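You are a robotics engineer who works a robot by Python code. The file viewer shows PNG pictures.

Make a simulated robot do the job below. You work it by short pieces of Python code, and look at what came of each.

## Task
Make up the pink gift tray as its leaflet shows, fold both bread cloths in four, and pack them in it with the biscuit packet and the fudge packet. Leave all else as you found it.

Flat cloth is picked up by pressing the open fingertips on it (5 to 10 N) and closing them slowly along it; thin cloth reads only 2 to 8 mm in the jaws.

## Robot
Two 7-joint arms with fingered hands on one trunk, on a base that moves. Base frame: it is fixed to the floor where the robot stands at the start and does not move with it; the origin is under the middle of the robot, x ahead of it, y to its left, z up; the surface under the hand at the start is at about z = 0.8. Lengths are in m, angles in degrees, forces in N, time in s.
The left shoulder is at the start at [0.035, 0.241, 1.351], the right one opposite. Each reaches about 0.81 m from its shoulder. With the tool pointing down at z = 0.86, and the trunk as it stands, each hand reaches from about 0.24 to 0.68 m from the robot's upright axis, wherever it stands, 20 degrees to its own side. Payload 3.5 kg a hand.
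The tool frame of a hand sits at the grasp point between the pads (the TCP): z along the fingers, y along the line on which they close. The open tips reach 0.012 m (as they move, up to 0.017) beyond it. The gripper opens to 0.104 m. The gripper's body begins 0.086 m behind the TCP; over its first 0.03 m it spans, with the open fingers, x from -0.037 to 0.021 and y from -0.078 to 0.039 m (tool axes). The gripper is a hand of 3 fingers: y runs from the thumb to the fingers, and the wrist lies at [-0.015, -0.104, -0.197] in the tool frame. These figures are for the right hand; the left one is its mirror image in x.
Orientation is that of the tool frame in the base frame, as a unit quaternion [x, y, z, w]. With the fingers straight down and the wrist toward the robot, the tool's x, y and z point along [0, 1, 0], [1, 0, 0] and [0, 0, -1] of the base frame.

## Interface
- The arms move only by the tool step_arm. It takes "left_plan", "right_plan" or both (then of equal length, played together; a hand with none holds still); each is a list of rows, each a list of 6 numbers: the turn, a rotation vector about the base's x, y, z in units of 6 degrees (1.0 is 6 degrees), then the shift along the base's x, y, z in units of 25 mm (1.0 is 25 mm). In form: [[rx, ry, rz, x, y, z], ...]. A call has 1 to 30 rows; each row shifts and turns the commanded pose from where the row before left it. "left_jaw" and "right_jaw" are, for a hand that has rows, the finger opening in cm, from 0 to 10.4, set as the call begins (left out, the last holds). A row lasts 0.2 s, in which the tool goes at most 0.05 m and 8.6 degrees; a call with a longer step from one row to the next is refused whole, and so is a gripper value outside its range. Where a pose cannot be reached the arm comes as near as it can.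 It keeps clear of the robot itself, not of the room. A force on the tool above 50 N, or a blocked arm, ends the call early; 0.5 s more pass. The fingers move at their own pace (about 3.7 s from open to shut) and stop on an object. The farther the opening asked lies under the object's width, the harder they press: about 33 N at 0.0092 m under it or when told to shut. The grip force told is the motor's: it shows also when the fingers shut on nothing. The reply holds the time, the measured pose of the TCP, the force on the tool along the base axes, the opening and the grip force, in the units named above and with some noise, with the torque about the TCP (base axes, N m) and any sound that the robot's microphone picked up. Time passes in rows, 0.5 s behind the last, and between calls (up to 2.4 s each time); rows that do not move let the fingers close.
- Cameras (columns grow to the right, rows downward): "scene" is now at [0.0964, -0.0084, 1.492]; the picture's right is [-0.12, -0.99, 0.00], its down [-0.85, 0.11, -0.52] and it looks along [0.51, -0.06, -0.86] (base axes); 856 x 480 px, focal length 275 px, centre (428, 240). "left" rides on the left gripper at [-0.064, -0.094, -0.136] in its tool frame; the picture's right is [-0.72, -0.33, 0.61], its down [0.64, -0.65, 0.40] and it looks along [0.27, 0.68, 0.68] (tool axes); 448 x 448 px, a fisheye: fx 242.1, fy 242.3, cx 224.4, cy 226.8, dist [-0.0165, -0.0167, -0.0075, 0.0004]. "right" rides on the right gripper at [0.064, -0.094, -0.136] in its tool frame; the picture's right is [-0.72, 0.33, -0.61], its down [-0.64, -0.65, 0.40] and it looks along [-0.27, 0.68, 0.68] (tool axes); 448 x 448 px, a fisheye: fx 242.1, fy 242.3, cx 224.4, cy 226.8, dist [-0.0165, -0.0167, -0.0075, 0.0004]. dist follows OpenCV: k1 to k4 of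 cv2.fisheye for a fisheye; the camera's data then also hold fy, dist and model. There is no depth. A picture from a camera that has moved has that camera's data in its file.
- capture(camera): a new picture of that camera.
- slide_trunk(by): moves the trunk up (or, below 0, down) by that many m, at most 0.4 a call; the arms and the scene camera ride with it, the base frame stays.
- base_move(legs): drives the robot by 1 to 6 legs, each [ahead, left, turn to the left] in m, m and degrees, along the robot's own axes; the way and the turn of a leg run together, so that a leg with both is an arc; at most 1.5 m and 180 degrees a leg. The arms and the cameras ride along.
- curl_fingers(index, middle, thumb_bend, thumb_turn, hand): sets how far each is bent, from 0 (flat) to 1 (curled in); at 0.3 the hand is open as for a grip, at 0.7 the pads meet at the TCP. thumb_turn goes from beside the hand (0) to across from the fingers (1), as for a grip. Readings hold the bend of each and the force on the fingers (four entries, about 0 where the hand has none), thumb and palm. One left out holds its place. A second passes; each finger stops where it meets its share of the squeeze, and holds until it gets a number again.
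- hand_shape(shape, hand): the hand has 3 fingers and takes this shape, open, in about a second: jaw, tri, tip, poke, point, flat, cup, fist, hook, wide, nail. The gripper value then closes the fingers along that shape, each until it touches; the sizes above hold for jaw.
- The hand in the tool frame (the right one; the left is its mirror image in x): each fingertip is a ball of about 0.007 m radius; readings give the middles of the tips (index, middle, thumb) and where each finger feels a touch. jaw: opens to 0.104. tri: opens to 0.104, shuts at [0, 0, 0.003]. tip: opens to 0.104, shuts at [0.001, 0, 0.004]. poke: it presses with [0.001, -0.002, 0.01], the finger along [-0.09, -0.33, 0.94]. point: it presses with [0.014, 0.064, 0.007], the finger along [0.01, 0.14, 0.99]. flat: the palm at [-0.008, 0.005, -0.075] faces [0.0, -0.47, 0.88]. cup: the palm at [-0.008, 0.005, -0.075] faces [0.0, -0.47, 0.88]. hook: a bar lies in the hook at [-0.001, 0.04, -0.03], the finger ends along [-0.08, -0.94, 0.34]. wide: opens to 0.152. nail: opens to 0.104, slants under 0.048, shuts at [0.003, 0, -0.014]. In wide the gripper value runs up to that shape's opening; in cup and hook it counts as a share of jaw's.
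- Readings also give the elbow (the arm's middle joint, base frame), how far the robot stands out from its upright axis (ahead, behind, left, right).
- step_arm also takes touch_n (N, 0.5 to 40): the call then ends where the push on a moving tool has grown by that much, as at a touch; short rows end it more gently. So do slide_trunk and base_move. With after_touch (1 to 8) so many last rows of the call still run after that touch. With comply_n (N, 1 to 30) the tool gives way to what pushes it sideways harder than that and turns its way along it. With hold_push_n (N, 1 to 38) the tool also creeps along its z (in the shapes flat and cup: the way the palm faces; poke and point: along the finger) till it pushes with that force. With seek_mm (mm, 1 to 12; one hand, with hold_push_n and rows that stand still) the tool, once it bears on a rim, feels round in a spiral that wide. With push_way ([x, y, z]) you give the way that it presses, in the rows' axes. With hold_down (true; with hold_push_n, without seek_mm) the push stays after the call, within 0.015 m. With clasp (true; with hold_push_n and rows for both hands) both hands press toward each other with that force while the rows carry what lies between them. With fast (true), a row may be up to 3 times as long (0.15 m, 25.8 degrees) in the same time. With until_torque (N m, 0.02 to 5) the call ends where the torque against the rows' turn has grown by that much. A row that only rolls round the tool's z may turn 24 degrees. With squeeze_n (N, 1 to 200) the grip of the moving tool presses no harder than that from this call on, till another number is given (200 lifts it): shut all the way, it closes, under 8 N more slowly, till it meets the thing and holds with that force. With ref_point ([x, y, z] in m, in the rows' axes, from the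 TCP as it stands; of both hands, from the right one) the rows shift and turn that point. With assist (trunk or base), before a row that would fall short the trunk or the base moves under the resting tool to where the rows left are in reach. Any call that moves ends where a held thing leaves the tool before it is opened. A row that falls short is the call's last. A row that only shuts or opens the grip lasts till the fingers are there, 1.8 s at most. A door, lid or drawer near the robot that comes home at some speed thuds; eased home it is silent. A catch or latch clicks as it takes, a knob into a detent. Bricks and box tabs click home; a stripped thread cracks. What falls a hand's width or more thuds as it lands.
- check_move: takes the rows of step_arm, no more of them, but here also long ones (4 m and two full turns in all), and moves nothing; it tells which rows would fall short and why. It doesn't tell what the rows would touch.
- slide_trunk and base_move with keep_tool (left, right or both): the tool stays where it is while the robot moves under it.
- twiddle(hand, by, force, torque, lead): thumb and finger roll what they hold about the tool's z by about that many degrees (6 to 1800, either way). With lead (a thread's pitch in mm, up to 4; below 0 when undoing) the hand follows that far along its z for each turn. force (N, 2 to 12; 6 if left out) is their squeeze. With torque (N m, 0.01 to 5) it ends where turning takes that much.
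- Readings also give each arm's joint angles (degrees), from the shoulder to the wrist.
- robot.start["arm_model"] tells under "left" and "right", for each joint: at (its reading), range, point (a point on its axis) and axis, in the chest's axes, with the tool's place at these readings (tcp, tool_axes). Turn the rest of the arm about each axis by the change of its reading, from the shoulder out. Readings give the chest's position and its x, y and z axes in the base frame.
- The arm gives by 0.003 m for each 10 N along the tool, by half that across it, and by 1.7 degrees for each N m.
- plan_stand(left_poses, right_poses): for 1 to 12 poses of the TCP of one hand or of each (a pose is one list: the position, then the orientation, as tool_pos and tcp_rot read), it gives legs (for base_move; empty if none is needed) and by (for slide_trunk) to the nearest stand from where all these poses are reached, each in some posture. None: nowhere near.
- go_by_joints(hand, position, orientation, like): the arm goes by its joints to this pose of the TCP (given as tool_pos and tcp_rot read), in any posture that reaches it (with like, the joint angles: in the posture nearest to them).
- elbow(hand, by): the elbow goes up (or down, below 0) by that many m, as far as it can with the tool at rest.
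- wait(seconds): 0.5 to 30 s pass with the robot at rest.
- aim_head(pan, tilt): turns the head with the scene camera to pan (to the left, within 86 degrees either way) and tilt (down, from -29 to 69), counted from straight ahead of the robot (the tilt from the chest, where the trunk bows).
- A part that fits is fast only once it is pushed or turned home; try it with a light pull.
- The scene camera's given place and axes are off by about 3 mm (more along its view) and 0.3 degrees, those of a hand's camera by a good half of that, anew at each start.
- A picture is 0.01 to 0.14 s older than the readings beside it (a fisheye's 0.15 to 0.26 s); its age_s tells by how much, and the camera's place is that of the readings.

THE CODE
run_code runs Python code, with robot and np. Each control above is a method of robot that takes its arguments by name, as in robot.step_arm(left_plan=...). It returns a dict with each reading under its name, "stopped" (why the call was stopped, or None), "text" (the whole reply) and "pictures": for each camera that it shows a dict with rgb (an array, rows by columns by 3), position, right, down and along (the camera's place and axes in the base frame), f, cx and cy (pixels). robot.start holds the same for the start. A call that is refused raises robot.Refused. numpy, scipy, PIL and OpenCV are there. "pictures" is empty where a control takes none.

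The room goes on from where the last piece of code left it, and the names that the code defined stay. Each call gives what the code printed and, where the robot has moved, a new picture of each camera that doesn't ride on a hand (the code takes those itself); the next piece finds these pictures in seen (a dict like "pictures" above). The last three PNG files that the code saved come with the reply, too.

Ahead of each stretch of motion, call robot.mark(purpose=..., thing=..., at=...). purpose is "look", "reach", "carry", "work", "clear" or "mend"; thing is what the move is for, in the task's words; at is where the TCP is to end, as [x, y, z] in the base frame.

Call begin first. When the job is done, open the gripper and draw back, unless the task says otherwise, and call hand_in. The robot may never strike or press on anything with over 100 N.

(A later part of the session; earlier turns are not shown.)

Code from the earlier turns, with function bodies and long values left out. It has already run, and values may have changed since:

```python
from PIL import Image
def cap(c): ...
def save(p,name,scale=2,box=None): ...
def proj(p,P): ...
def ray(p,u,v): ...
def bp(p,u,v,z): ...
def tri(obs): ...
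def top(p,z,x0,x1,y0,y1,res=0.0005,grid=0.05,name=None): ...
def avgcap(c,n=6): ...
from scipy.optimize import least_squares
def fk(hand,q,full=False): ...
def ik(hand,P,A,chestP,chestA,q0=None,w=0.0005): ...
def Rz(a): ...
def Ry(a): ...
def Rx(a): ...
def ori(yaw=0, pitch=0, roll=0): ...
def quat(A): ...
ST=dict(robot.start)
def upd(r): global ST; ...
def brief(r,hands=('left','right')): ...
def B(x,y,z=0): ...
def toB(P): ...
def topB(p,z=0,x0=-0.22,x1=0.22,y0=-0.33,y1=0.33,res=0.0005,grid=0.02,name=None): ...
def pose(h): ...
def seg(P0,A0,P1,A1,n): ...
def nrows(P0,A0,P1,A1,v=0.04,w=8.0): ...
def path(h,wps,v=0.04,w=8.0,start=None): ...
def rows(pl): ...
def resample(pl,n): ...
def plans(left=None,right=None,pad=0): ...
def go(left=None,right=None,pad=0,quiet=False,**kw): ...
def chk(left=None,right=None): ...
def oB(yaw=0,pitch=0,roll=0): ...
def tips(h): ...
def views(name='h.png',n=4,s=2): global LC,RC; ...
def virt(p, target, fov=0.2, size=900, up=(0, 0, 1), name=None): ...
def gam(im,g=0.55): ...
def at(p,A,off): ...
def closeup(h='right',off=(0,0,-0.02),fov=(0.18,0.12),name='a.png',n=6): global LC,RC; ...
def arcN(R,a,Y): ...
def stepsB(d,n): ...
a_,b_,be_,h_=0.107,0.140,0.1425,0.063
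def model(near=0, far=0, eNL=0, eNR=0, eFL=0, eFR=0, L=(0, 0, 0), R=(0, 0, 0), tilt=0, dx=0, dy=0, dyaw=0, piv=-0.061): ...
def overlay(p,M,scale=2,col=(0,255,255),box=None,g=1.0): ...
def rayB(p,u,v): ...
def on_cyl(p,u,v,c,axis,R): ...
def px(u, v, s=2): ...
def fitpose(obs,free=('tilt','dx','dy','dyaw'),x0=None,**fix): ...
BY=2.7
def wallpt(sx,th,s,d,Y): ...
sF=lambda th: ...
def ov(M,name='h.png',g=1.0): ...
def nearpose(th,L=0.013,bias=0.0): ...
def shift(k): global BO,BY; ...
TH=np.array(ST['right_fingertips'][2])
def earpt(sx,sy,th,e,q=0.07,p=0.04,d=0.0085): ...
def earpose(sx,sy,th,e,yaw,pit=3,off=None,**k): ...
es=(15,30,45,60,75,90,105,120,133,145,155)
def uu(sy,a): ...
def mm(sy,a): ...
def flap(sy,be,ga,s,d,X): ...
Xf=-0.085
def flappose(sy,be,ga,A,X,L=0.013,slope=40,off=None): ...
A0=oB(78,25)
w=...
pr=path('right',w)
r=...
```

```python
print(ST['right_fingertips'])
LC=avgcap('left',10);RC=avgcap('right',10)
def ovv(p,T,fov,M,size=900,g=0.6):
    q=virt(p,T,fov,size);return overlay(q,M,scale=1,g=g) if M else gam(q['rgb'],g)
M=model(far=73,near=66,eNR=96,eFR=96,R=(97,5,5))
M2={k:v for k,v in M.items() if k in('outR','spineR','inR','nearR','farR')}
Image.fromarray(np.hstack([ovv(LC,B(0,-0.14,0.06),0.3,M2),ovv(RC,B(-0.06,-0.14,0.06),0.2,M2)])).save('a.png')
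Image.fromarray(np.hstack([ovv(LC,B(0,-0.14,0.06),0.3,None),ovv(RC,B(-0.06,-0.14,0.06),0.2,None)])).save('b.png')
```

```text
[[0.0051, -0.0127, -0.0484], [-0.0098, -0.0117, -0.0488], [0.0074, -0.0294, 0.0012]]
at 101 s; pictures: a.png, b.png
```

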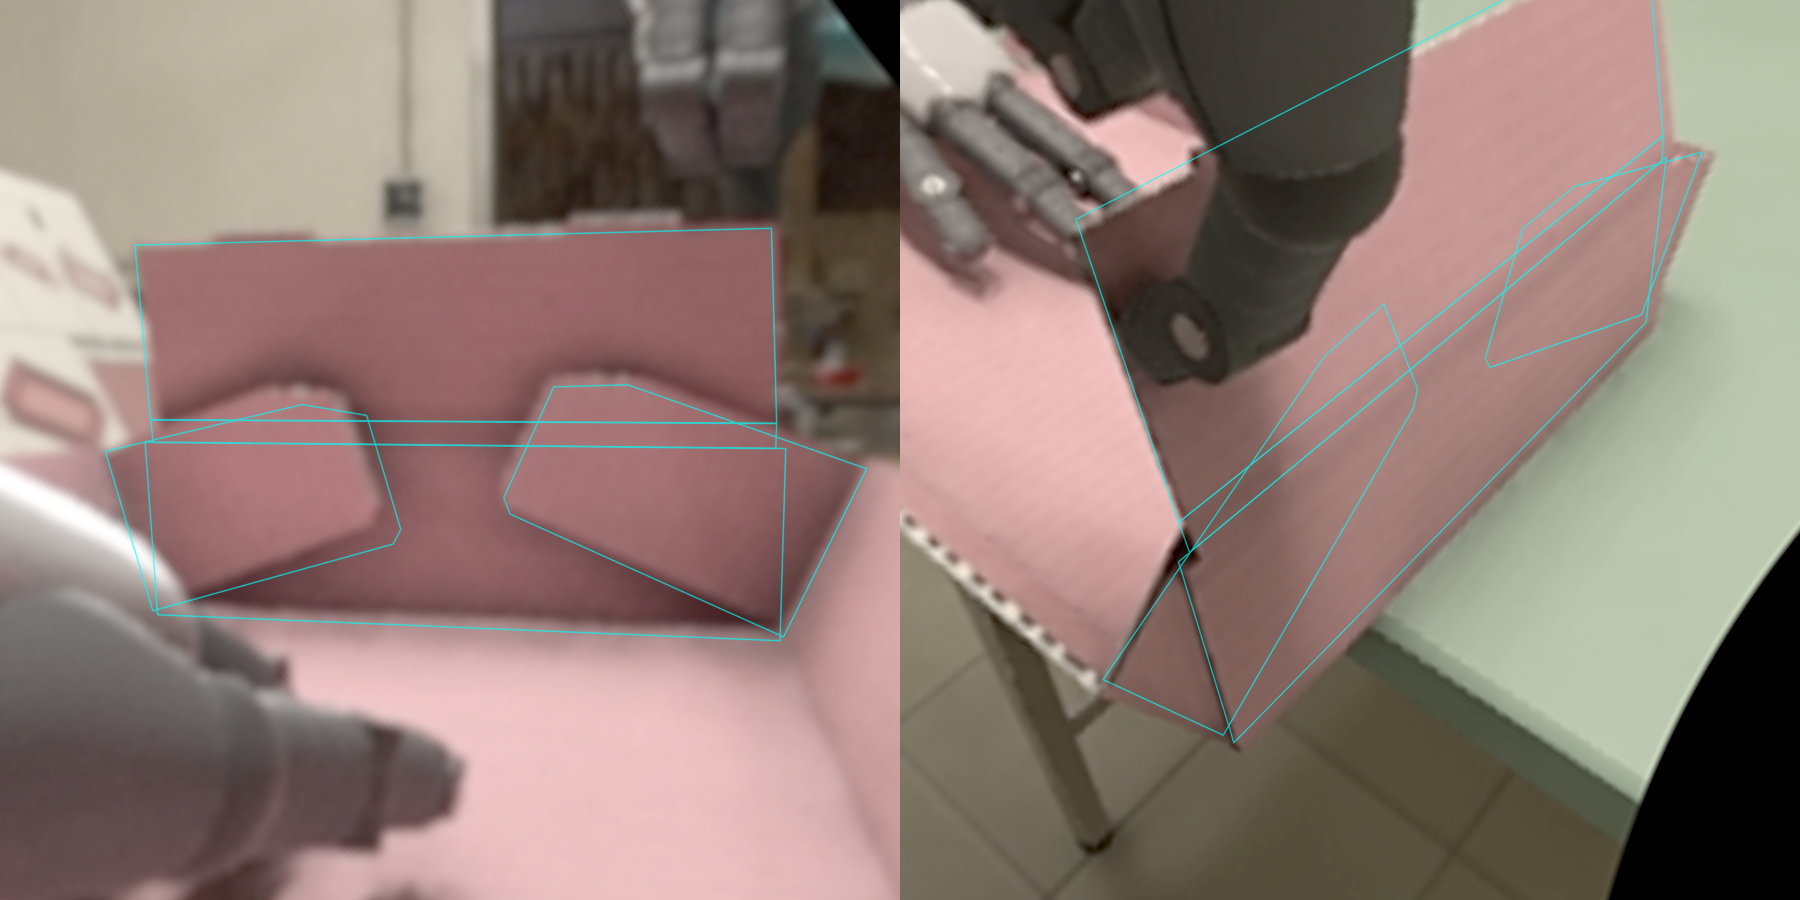

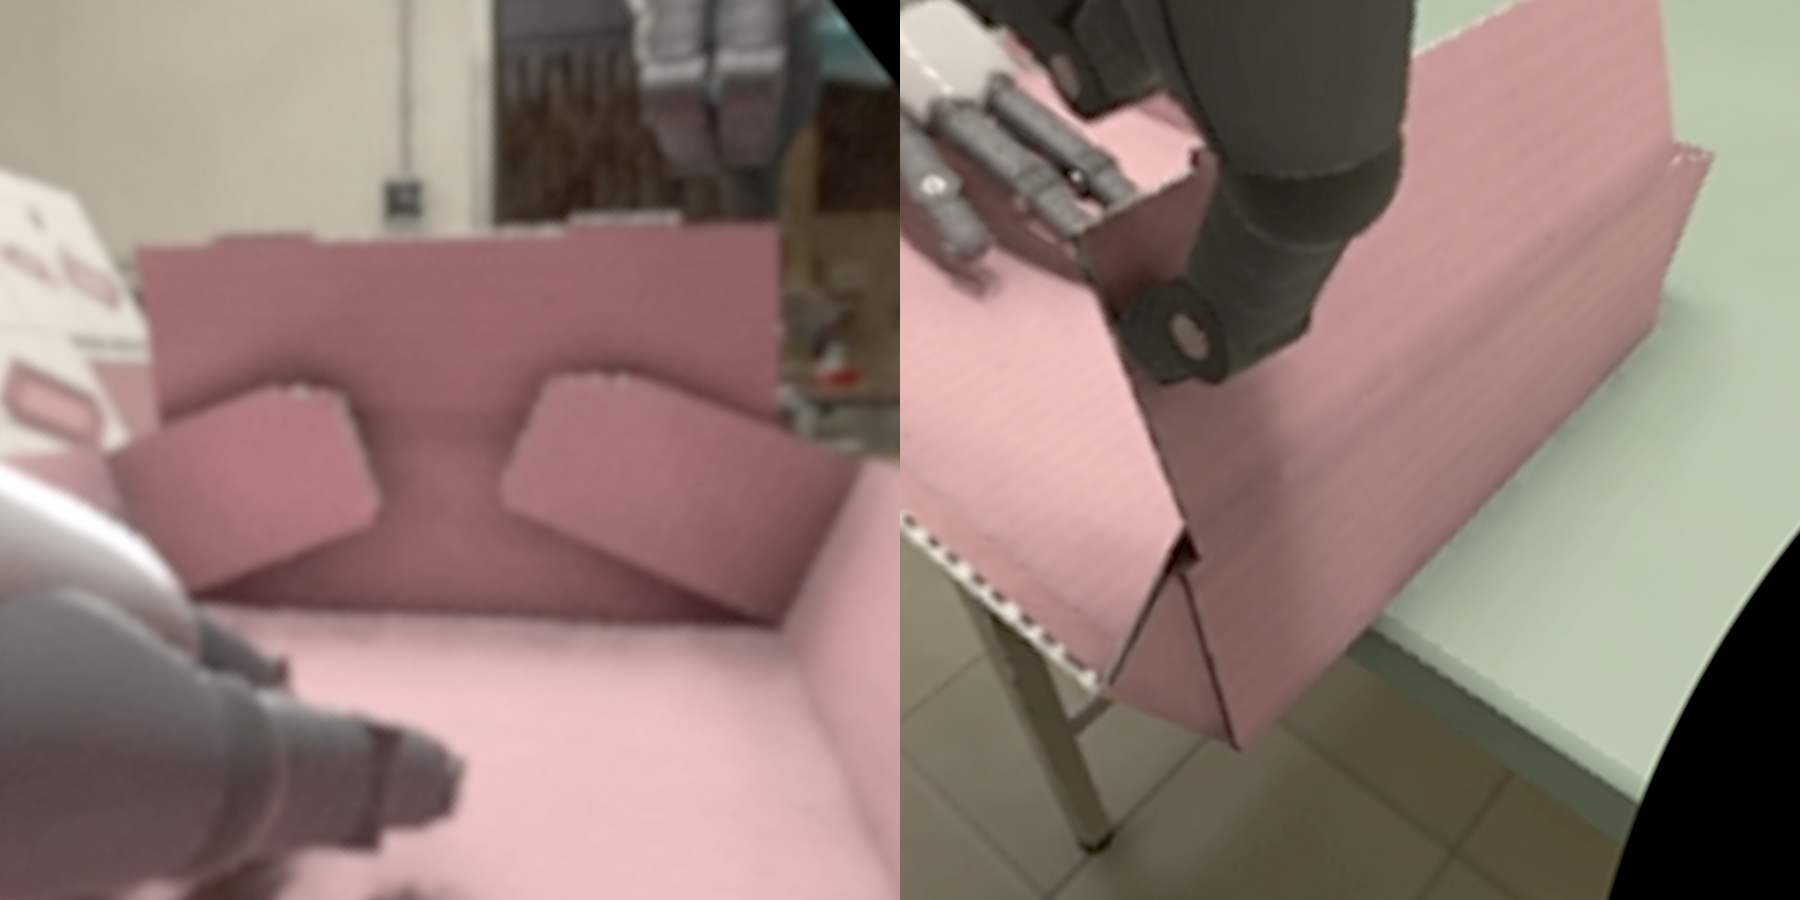

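```python
TH2=np.array(ST['right_fingertips'][2])
def rollpose(sy,be,ga,s,X,yaw,pit,off,d=0.008):
    A=oB(yaw,pit);return at(flap(sy,be,ga,s,d,X),A,off),A
w=[rollpose(-1,95,10,0.047,-0.080,82,20,TH2,0.009)+(0.012,),rollpose(-1,94,11,0.052,-0.066,86,15,TH2)+(0.012,)]
w+=[rollpose(-1,b,g,s,-0.066,88,p,TH2)+(0.012,) for b,g,s,p in((93,22,0.0505,8),(92,34,0.049,0),(91,46,0.048,-8),(91,58,0.047,-15))]
w2=[rollpose(-1,b,g,s,-0.066,88,p,TH2)+(0.012,) for b,g,s,p in((91,72,0.046,-20),(90,86,0.045,-20),(90,100,0.044,-20))]
r=robot.check_move(**plans(None,path('right',w+w2)));print(r['text'].split('\n')[0])
if 'every row' in r['text']:
    robot.mark(purpose='work',thing='pink gift tray: roll the right inner wall over',at=w2[-1][0].tolist())
    r=go(None,path('right',w),pad=2);print(tips('right'),r['right_fingertips'][2])
    def look(M=None,sy=-1,name='a.png'):
        global LC,RC
        LC=avgcap('left',6);RC=avgcap('right',6)
        M2=None if M is None else {k:v for k,v in M.items() if k in ('outR','spineR','inR','outL','spineL','inL','slotR1','slotR-1','slotL1','slotL-1') and (('R' in k)==(sy<0))}
        c1,c2=(LC,RC) if sy<0 else (RC,LC)
        Image.fromarray(np.hstack([ovv(c1,B(0,0.13*sy,0.05),0.3,M2),ovv(c2,B(-0.05,0.13*sy,0.06),0.22,M2)])).save(name)
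    look(model(R=(92,26,26)))
```

```text
every row is in reach
t 104.4 stopped: None
  right pos [0.3582, -0.2578, 0.897] F [-0.1, -0.9, 3.9] T [-0.15, 0.03, 0.02] open 0.0386 grip 1.8 ff [0.1, 0.0, 0.1, 0.0, 3.3, 0.0]
  >> left_mean force: [0.35, 1.44, 27.14]
  >> right_mean force: [-1.04, -1.04, 4.07]
[[-0.0629 -0.0719  0.1456]
 [-0.048  -0.0713  0.1456]
 [-0.0657 -0.0998  0.1009]] [0.0068, -0.0282, 0.002]
at 104 s; pictures: scene, a.png
```

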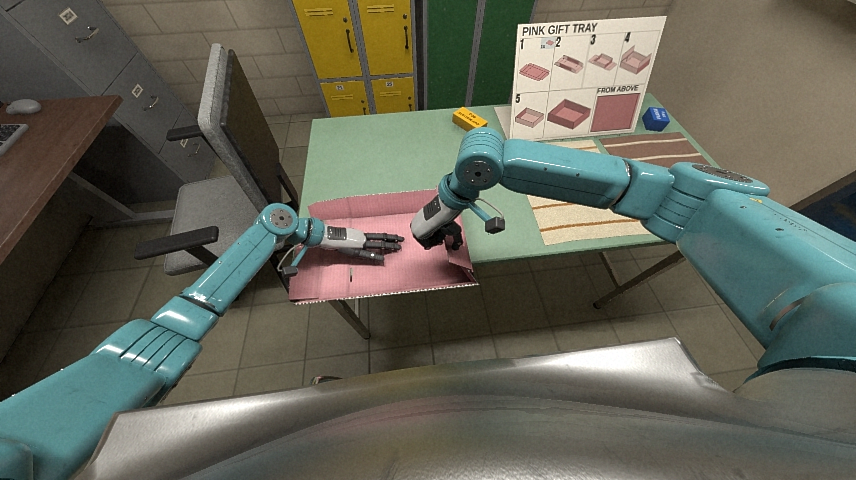

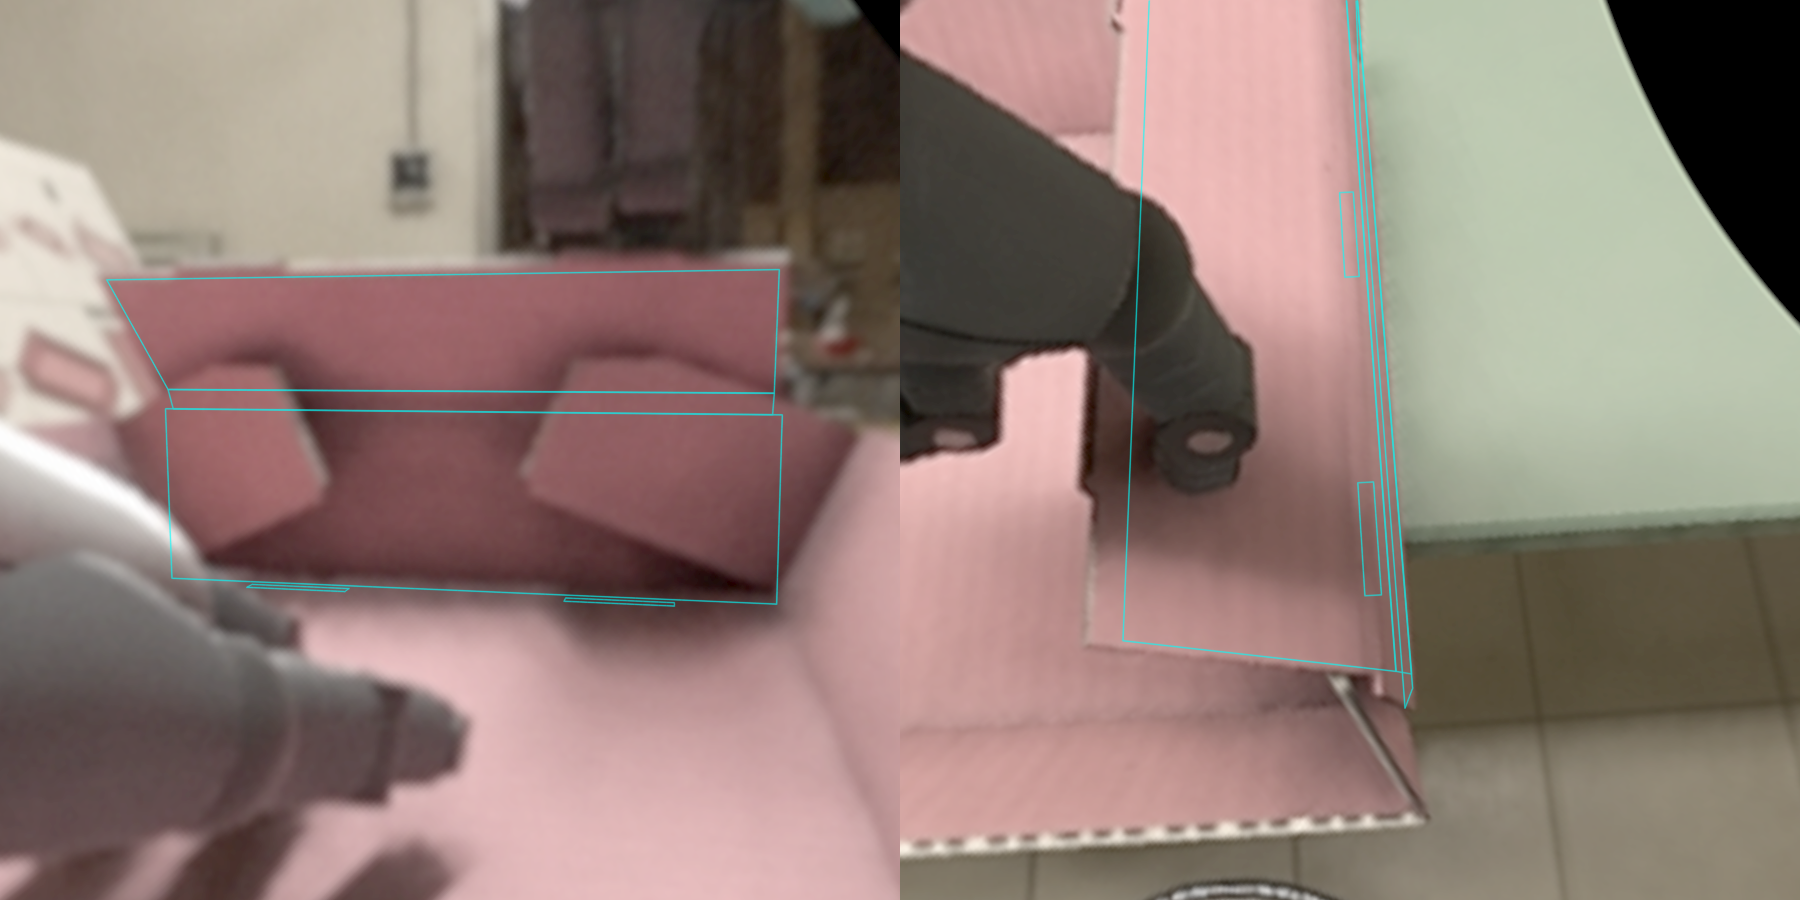

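```python
def vq(p,T,fov): return virt(p,T,fov,900)
def fitang(obs,x0,fixed={}):
    names=list(x0)
    def mk(x):
        d=dict(fixed);d.update(zip(names,x));kw={k:v for k,v in d.items() if k not in('Rb','R1','R2','Rg','Lb','L1','L2','Lg')}
        for s in 'RL':
            if s+'b' in d: kw[s]=(d[s+'b'],d.get(s+'1',d.get(s+'g',0)/2),d.get(s+'2',d.get(s+'g',0)/2))
        return model(**kw)
    def f(x):
        M=mk(x);return np.concatenate([(proj(q,B(*M[n][i]))-np.array([u,v])) for q,u,v,n,i in obs])
    s=least_squares(f,[x0[n] for n in names],x_scale=[0.002 if n in('dx','dy') else 1 for n in names],loss='soft_l1',f_scale=5)
    print({n:round(float(v),4 if n in('dx','dy') else 1) for n,v in zip(names,s.x)},'res',np.round(s.fun).astype(int));return mk(s.x)
qa=vq(LC,B(0,-0.13,0.05),0.3);qb=vq(RC,B(-0.05,-0.13,0.06),0.22)
obs=[(qa,228,365,'farR',4),(qa,277,368,'farR',3),(qa,327,478,'farR',2),(qa,665,358,'nearR',4),(qa,574,361,'nearR',3),(qa,522,467,'nearR',2),(qa,858,430,'near',2),(qa,113,425,'far',2),
     (qa,101,267,'inR',1),(qa,791,257,'inR',2),(qb,187,645,'inR',2),(qb,478,692,'outR',2),(qb,527,820,'near',2),(qb,512,708,'outR',3)]
M=fitang(obs,dict(near=65,far=62,eNR=110,eFR=110,Rb=98,Rg=45))
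for k in('nearR','farR','inR','spineR'): print(k,M[k].round(3).tolist())
Image.fromarray(np.hstack([overlay(qa,M,1,g=0.6),overlay(qb,M,1,g=0.6)])).save('a.png')
```

```text
{'near': 64.4, 'far': 65.1, 'eNR': 112.9, 'eFR': 118.0, 'Rb': 99.1, 'Rg': 40.5} res [ -2  -2   0  -1   3   5 -13   0   3  -1  -2   9  13   3 -16  -3  -3   2
 -10   0   1  -5  -1  -2  -8   3  -7   0]
nearR [[-0.108, -0.14, 0.002], [-0.029, -0.103, 0.04], [-0.027, -0.102, 0.045], [-0.044, -0.102, 0.08], [-0.066, -0.11, 0.081], [-0.133, -0.14, 0.055]]
farR [[0.108, -0.14, 0.002], [0.032, -0.095, 0.037], [0.03, -0.094, 0.042], [0.047, -0.094, 0.078], [0.068, -0.103, 0.079], [0.133, -0.14, 0.055]]
inR [[0.104, -0.129, 0.069], [0.1, -0.083, 0.108], [-0.1, -0.083, 0.108], [-0.104, -0.129, 0.069]]
spineR [[0.104, -0.133, 0.062], [0.104, -0.129, 0.069], [-0.104, -0.129, 0.069], [-0.104, -0.133, 0.062]]
at 104 s; pictures: a.png
```

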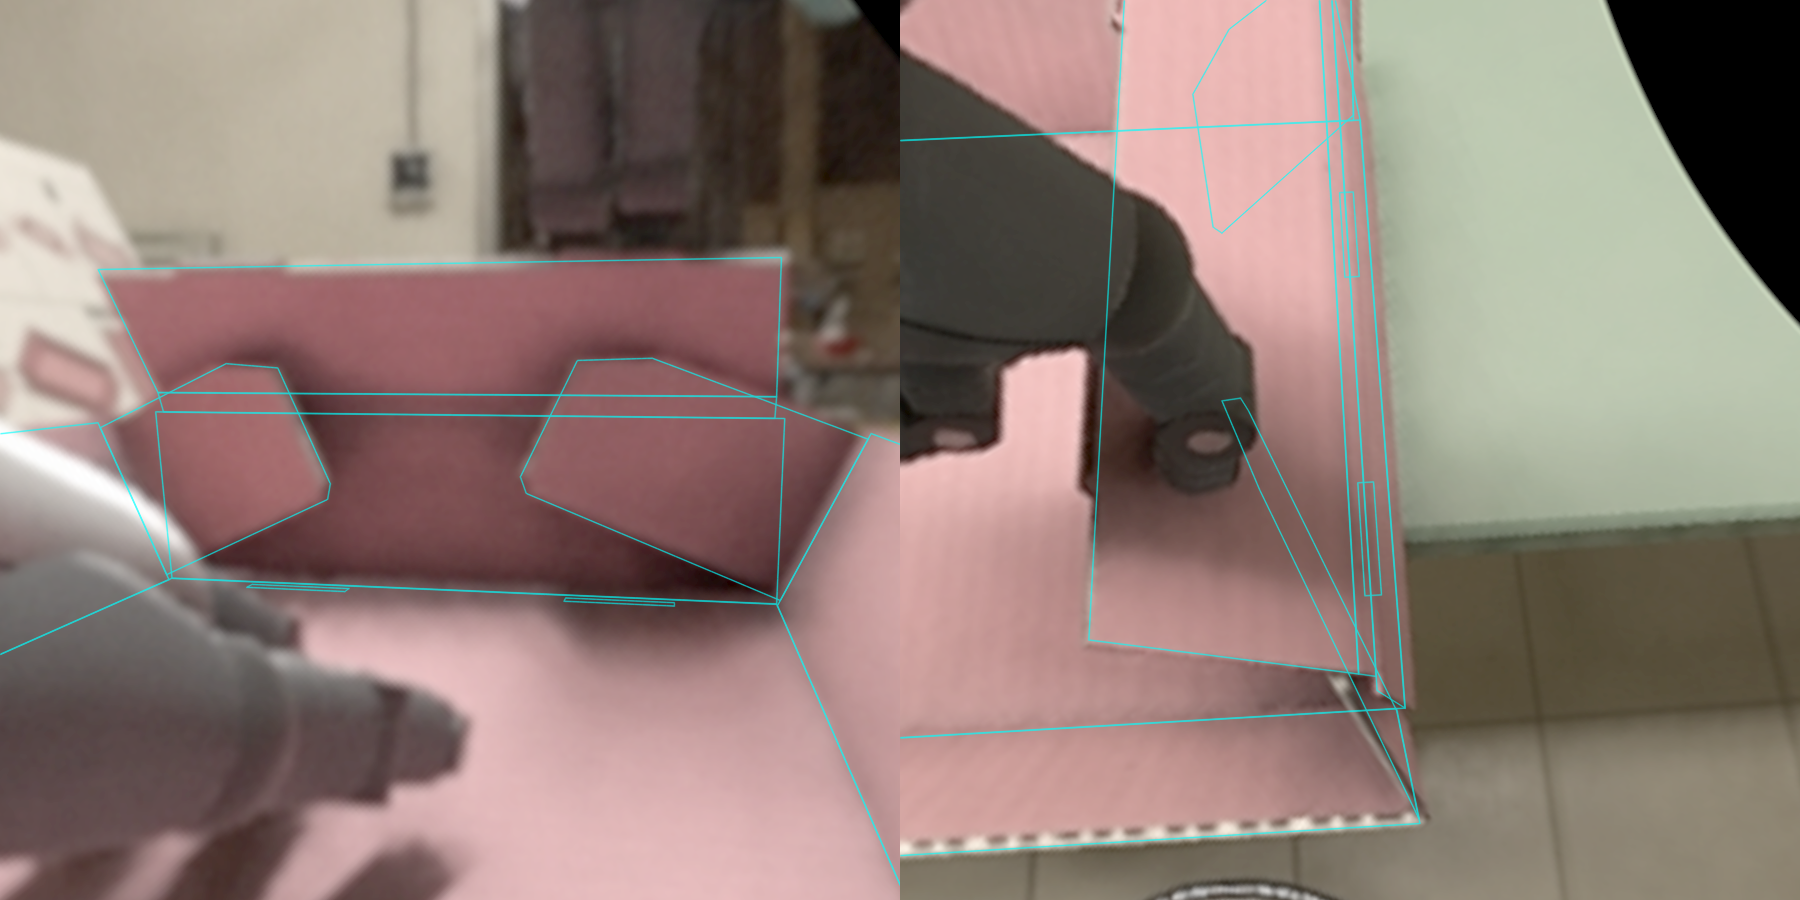

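```python
TH2=np.array(ST['right_fingertips'][2]);A=oB(88,-20)
w=[(at(B(-0.066,y,z),A,TH2),A,0.008) for y,z in((-0.103,0.094),(-0.101,0.084),(-0.099,0.072))]
r=go(None,path('right',w),pad=2);print(tips('right'),r['right_fingertips'][2])
look(model(R=(90,47,47)))
```

```text
t 106.5 stopped: None
  right pos [0.3589, -0.2544, 0.872] F [1.3, 2.5, 17.0] T [-0.58, 0.21, 0.02] open 0.0389 grip 8.6 ff [0.1, 0.0, 0.1, 0.0, 15.5, 0.0]
  >> left_mean force: [0.78, 1.08, 26.74]
  >> right_mean force: [0.56, 2.41, 17.3]
[[-0.0625 -0.0635  0.1202]
 [-0.0476 -0.063   0.1204]
 [-0.0664 -0.0975  0.0799]] [0.0082, -0.0303, 0.0013]
at 107 s; pictures: scene, a.png
```

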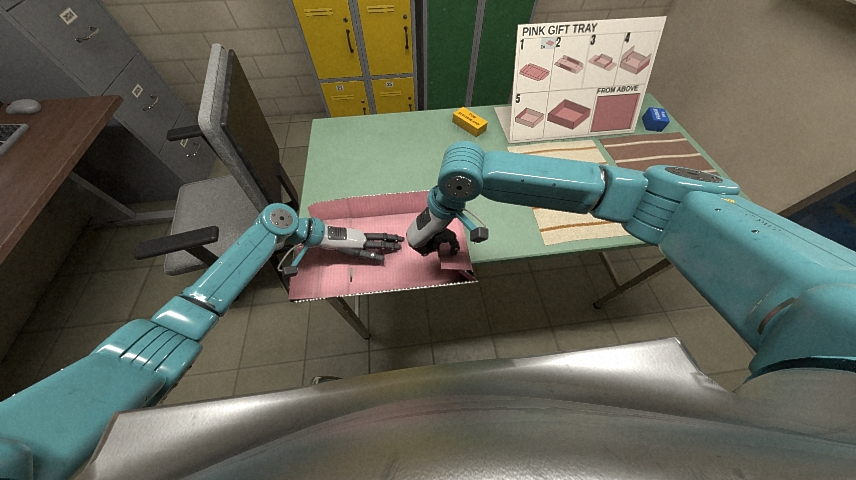

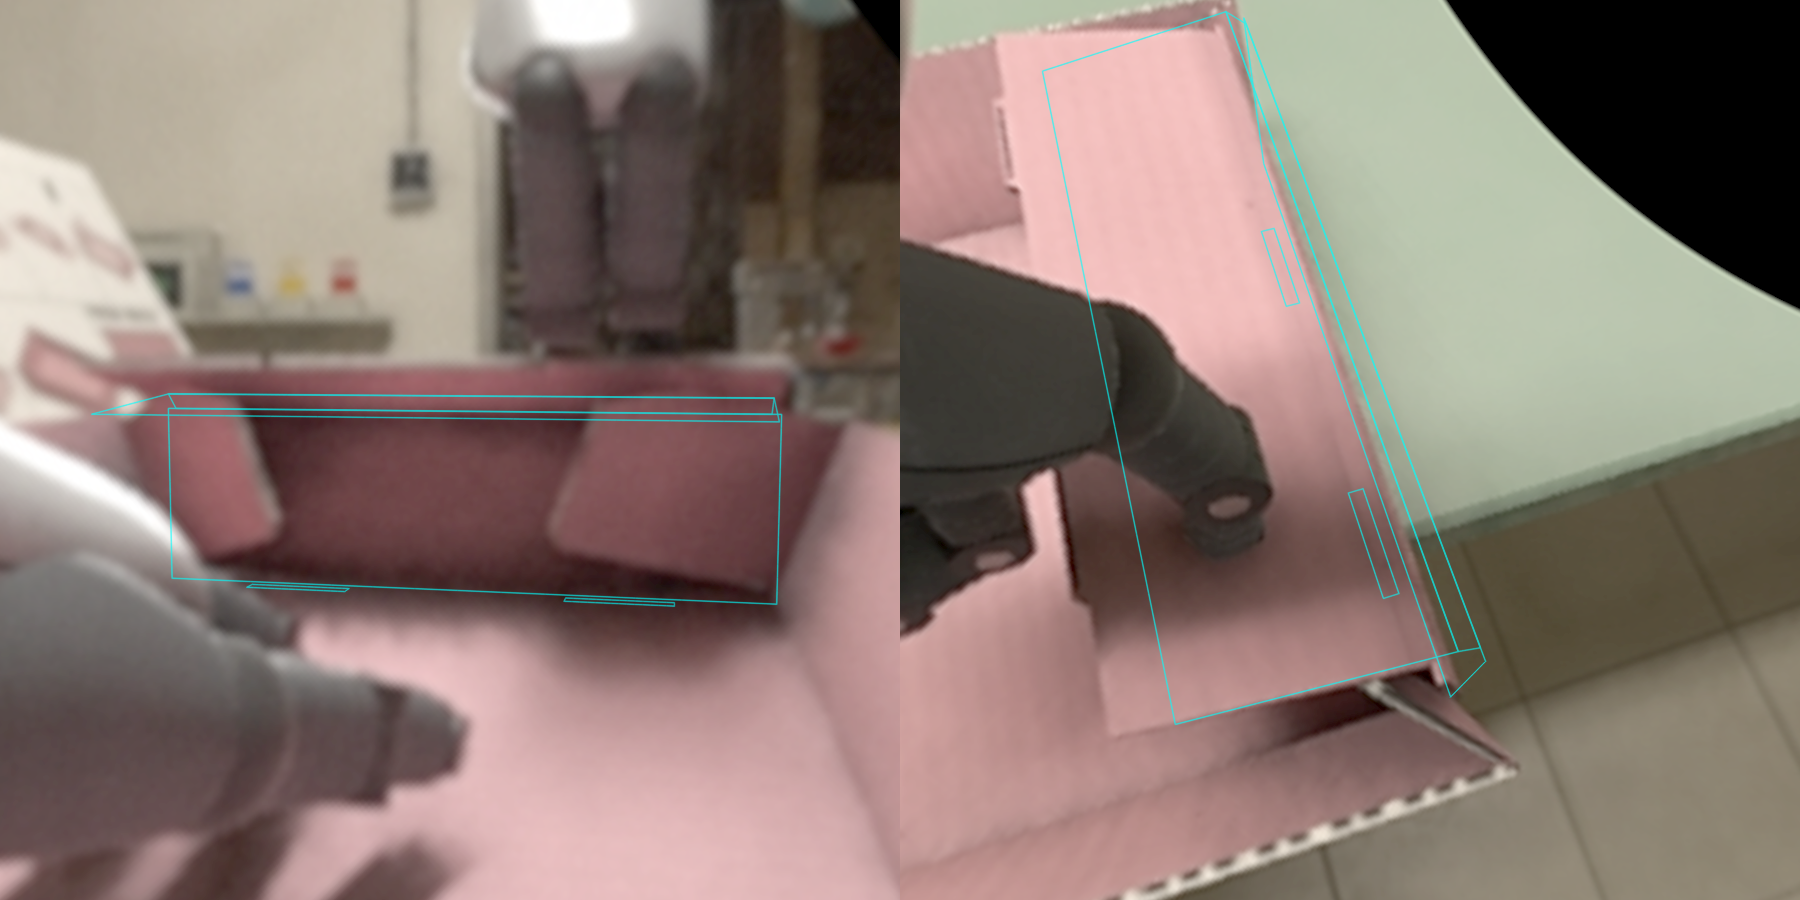

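```python
qa=vq(LC,B(0,-0.13,0.05),0.3);qb=vq(RC,B(-0.05,-0.13,0.06),0.22)
obs=[(qa,241,400,'farR',3),(qa,282,523,'farR',2),(qa,595,400,'nearR',3),(qa,548,530,'nearR',2),(qa,843,427,'near',2),(qa,117,422,'far',2),
     (qa,793,365,'inR',2),(qb,210,735,'inR',2),(qb,97,37,'inR',1),(qb,540,685,'outR',2),(qb,618,769,'near',2),(qb,335,2,'far',2)]
M=fitang(obs,dict(near=75,far=75,eNR=125,eFR=130,Rb=100,Rg=70))
for k in('nearR','farR','inR','spineR'): print(k,M[k].round(3).tolist())
Image.fromarray(np.hstack([overlay(qa,M,1,g=0.6),overlay(qb,M,1,g=0.6)])).save('a.png')
```

```text
{'near': 69.7, 'far': 69.9, 'eNR': 129.9, 'eFR': 130.5, 'Rb': 99.5, 'Rg': 70.3} res [ -1   1   3   3   0   2  -3   2  10  -1  -7  -5  -9   3   0  -2  -5  -2
  -1  -9  -8   2 -13 -15]
nearR [[-0.108, -0.14, 0.002], [-0.039, -0.079, 0.027], [-0.038, -0.077, 0.032], [-0.051, -0.077, 0.069], [-0.07, -0.09, 0.072], [-0.128, -0.14, 0.057]]
farR [[0.108, -0.14, 0.002], [0.04, -0.078, 0.027], [0.038, -0.076, 0.032], [0.052, -0.076, 0.068], [0.07, -0.089, 0.072], [0.128, -0.14, 0.057]]
inR [[0.104, -0.127, 0.067], [0.1, -0.068, 0.078], [-0.1, -0.068, 0.078], [-0.104, -0.127, 0.067]]
spineR [[0.104, -0.132, 0.062], [0.104, -0.127, 0.067], [-0.104, -0.127, 0.067], [-0.104, -0.132, 0.062]]
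at 107 s; pictures: a.png
```

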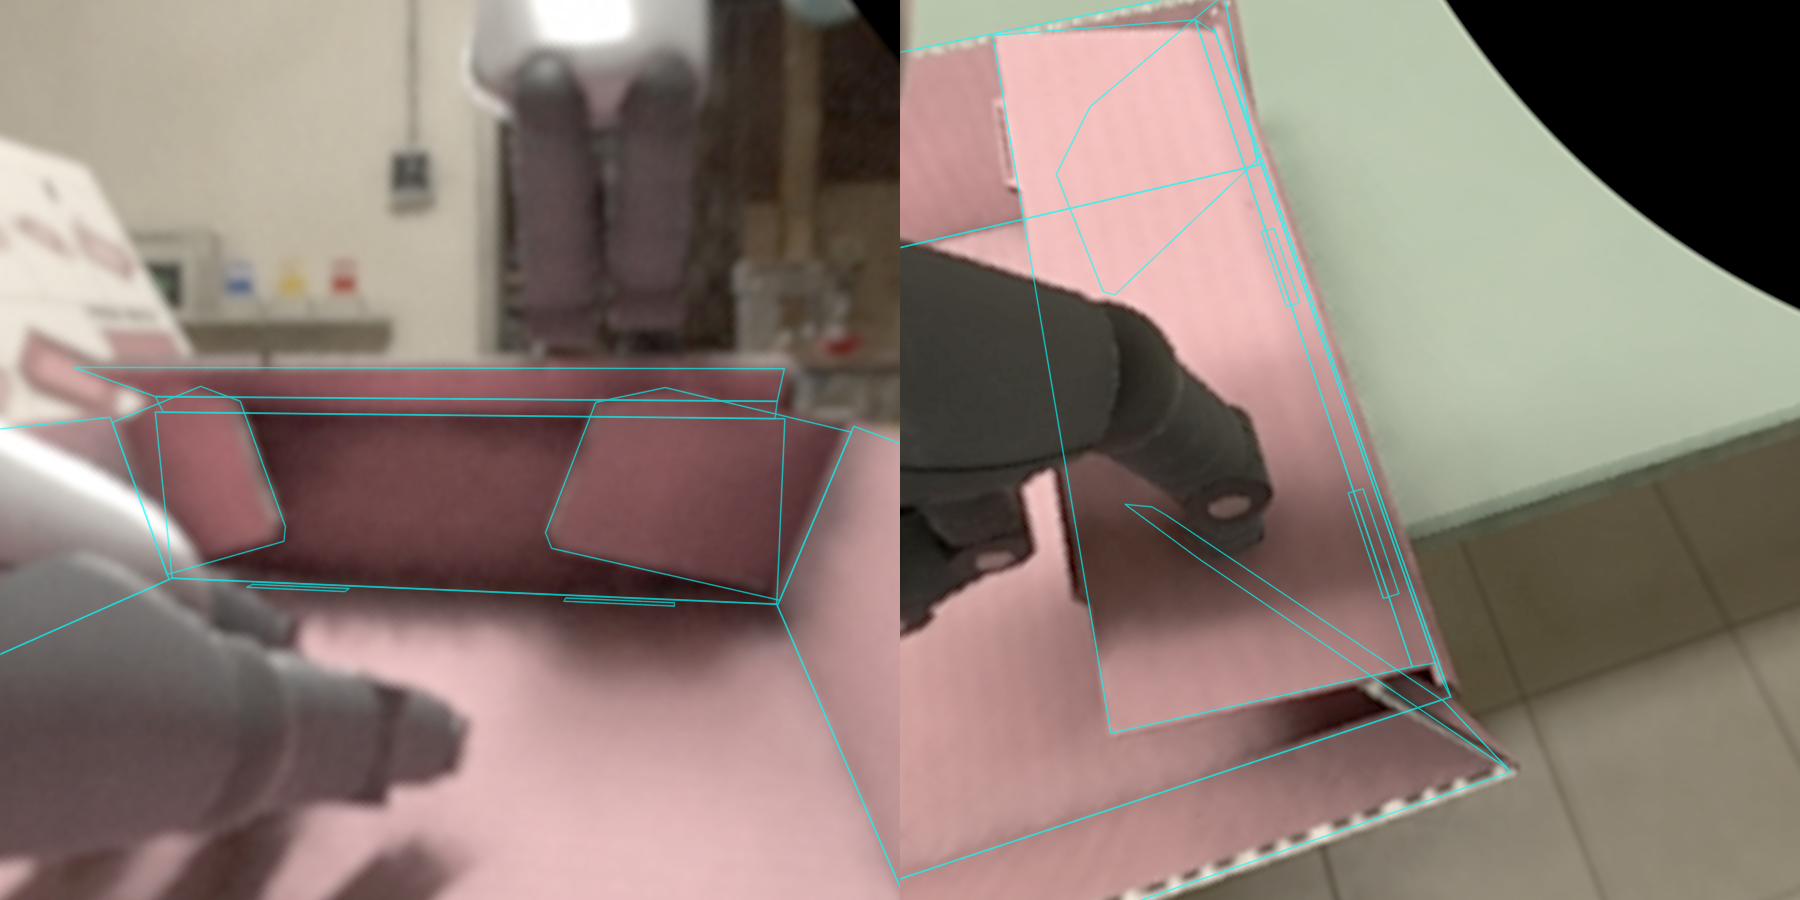

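```python
robot.mark(purpose='work',thing='pink gift tray: crease the top fold of the right end wall',at=(pose('right')[0]+Rz(BY)@np.array([0,-0.03,0])).tolist())
r=upd(robot.step_arm(right_plan=stepsB([0,-0.012,0.002],3)+stepsB([0,-0.012,-0.003],3)+[[0]*6]*2));brief(r,['right']);print(tips('right'))
look(model(R=(78,50,50)))
```

```text
t 108.6 stopped: None
  right pos [0.3596, -0.2778, 0.8693] F [0.8, 3.0, 12.7] T [-0.35, 0.15, -0.04] open 0.0386 grip 6.6 ff [0.0, 3.7, 0.0, 0.0, 9.1, 0.1]
  >> left_mean force: [0.83, 0.93, 26.66]
  >> right_mean force: [0.57, 3.31, 13.22]
[[-0.0633 -0.0873  0.1175]
 [-0.0481 -0.087   0.1175]
 [-0.067  -0.121   0.077 ]]
at 109 s; pictures: scene, a.png
```

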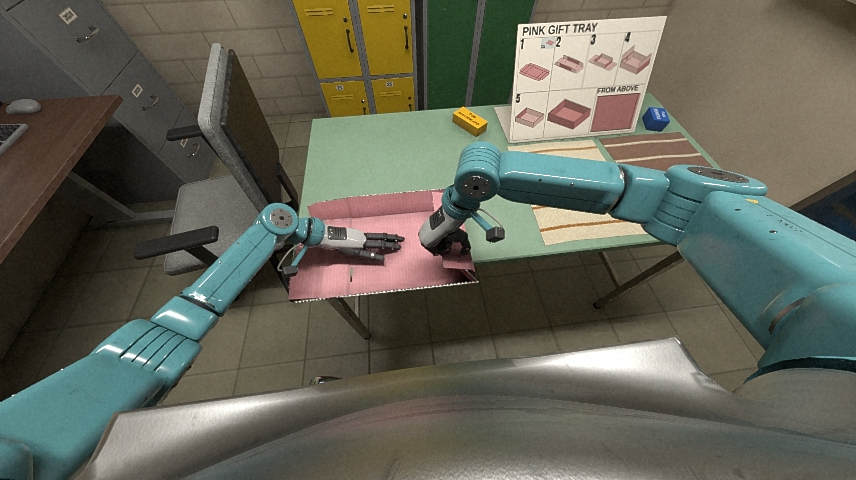

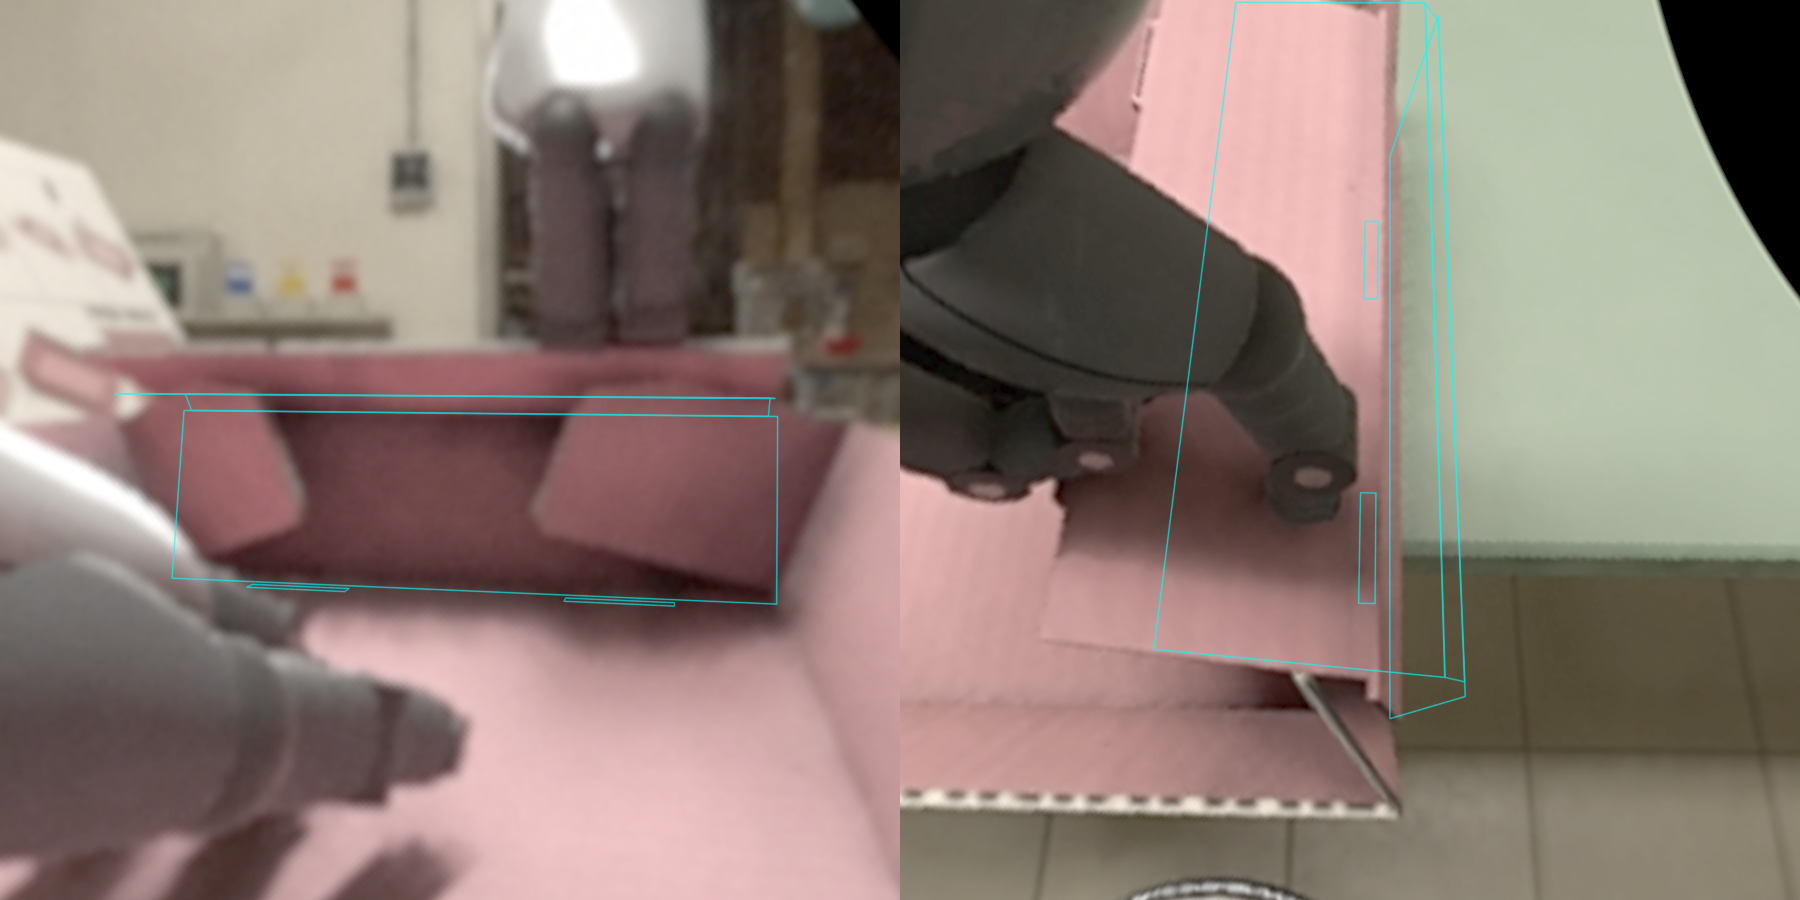

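```python
r=upd(robot.curl_fingers(thumb_bend=0.3,hand='right'));brief(r,['right']);print(r['right_fingertips'])
look(model(R=(90,35,35)),name='b.png')
r=upd(robot.step_arm(right_plan=stepsB([0,-0.012,-0.003],3)+[[0]*6]*2));brief(r,['right']);print(tips('right'))
look(model(R=(85,42,42)))
```

```text
t 109.9 stopped: None
  right pos [0.36, -0.2791, 0.8654] F [1.8, 1.7, 3.7] T [-0.04, 0.09, 0.0] open 0.051 grip 2.0 ff [0.0, 3.6, 0.0, 0.1, 0.0, 0.1]
  >> left_mean force: [0.58, 1.22, 27.32]
  >> right_mean force: [1.26, 2.4, 6.67]
[[0.0051, -0.0127, -0.0484], [-0.0095, -0.0116, -0.0472], [0.0111, -0.051, 0.0036]]
t 111.8 stopped: None
  right pos [0.36, -0.2917, 0.8627] F [1.8, 1.0, 4.6] T [0.05, 0.15, -0.01] open 0.051 grip 2.7 ff [0.1, 4.4, 0.0, 0.1, 0.0, 0.1]
  >> left_mean force: [0.4, 0.97, 26.98]
  >> right_mean force: [0.17, 1.31, 4.1]
[[-0.0636 -0.1016  0.111 ]
 [-0.0488 -0.1005  0.11  ]
 [-0.0711 -0.1551  0.075 ]]
at 112 s; pictures: scene, b.png, a.png
```

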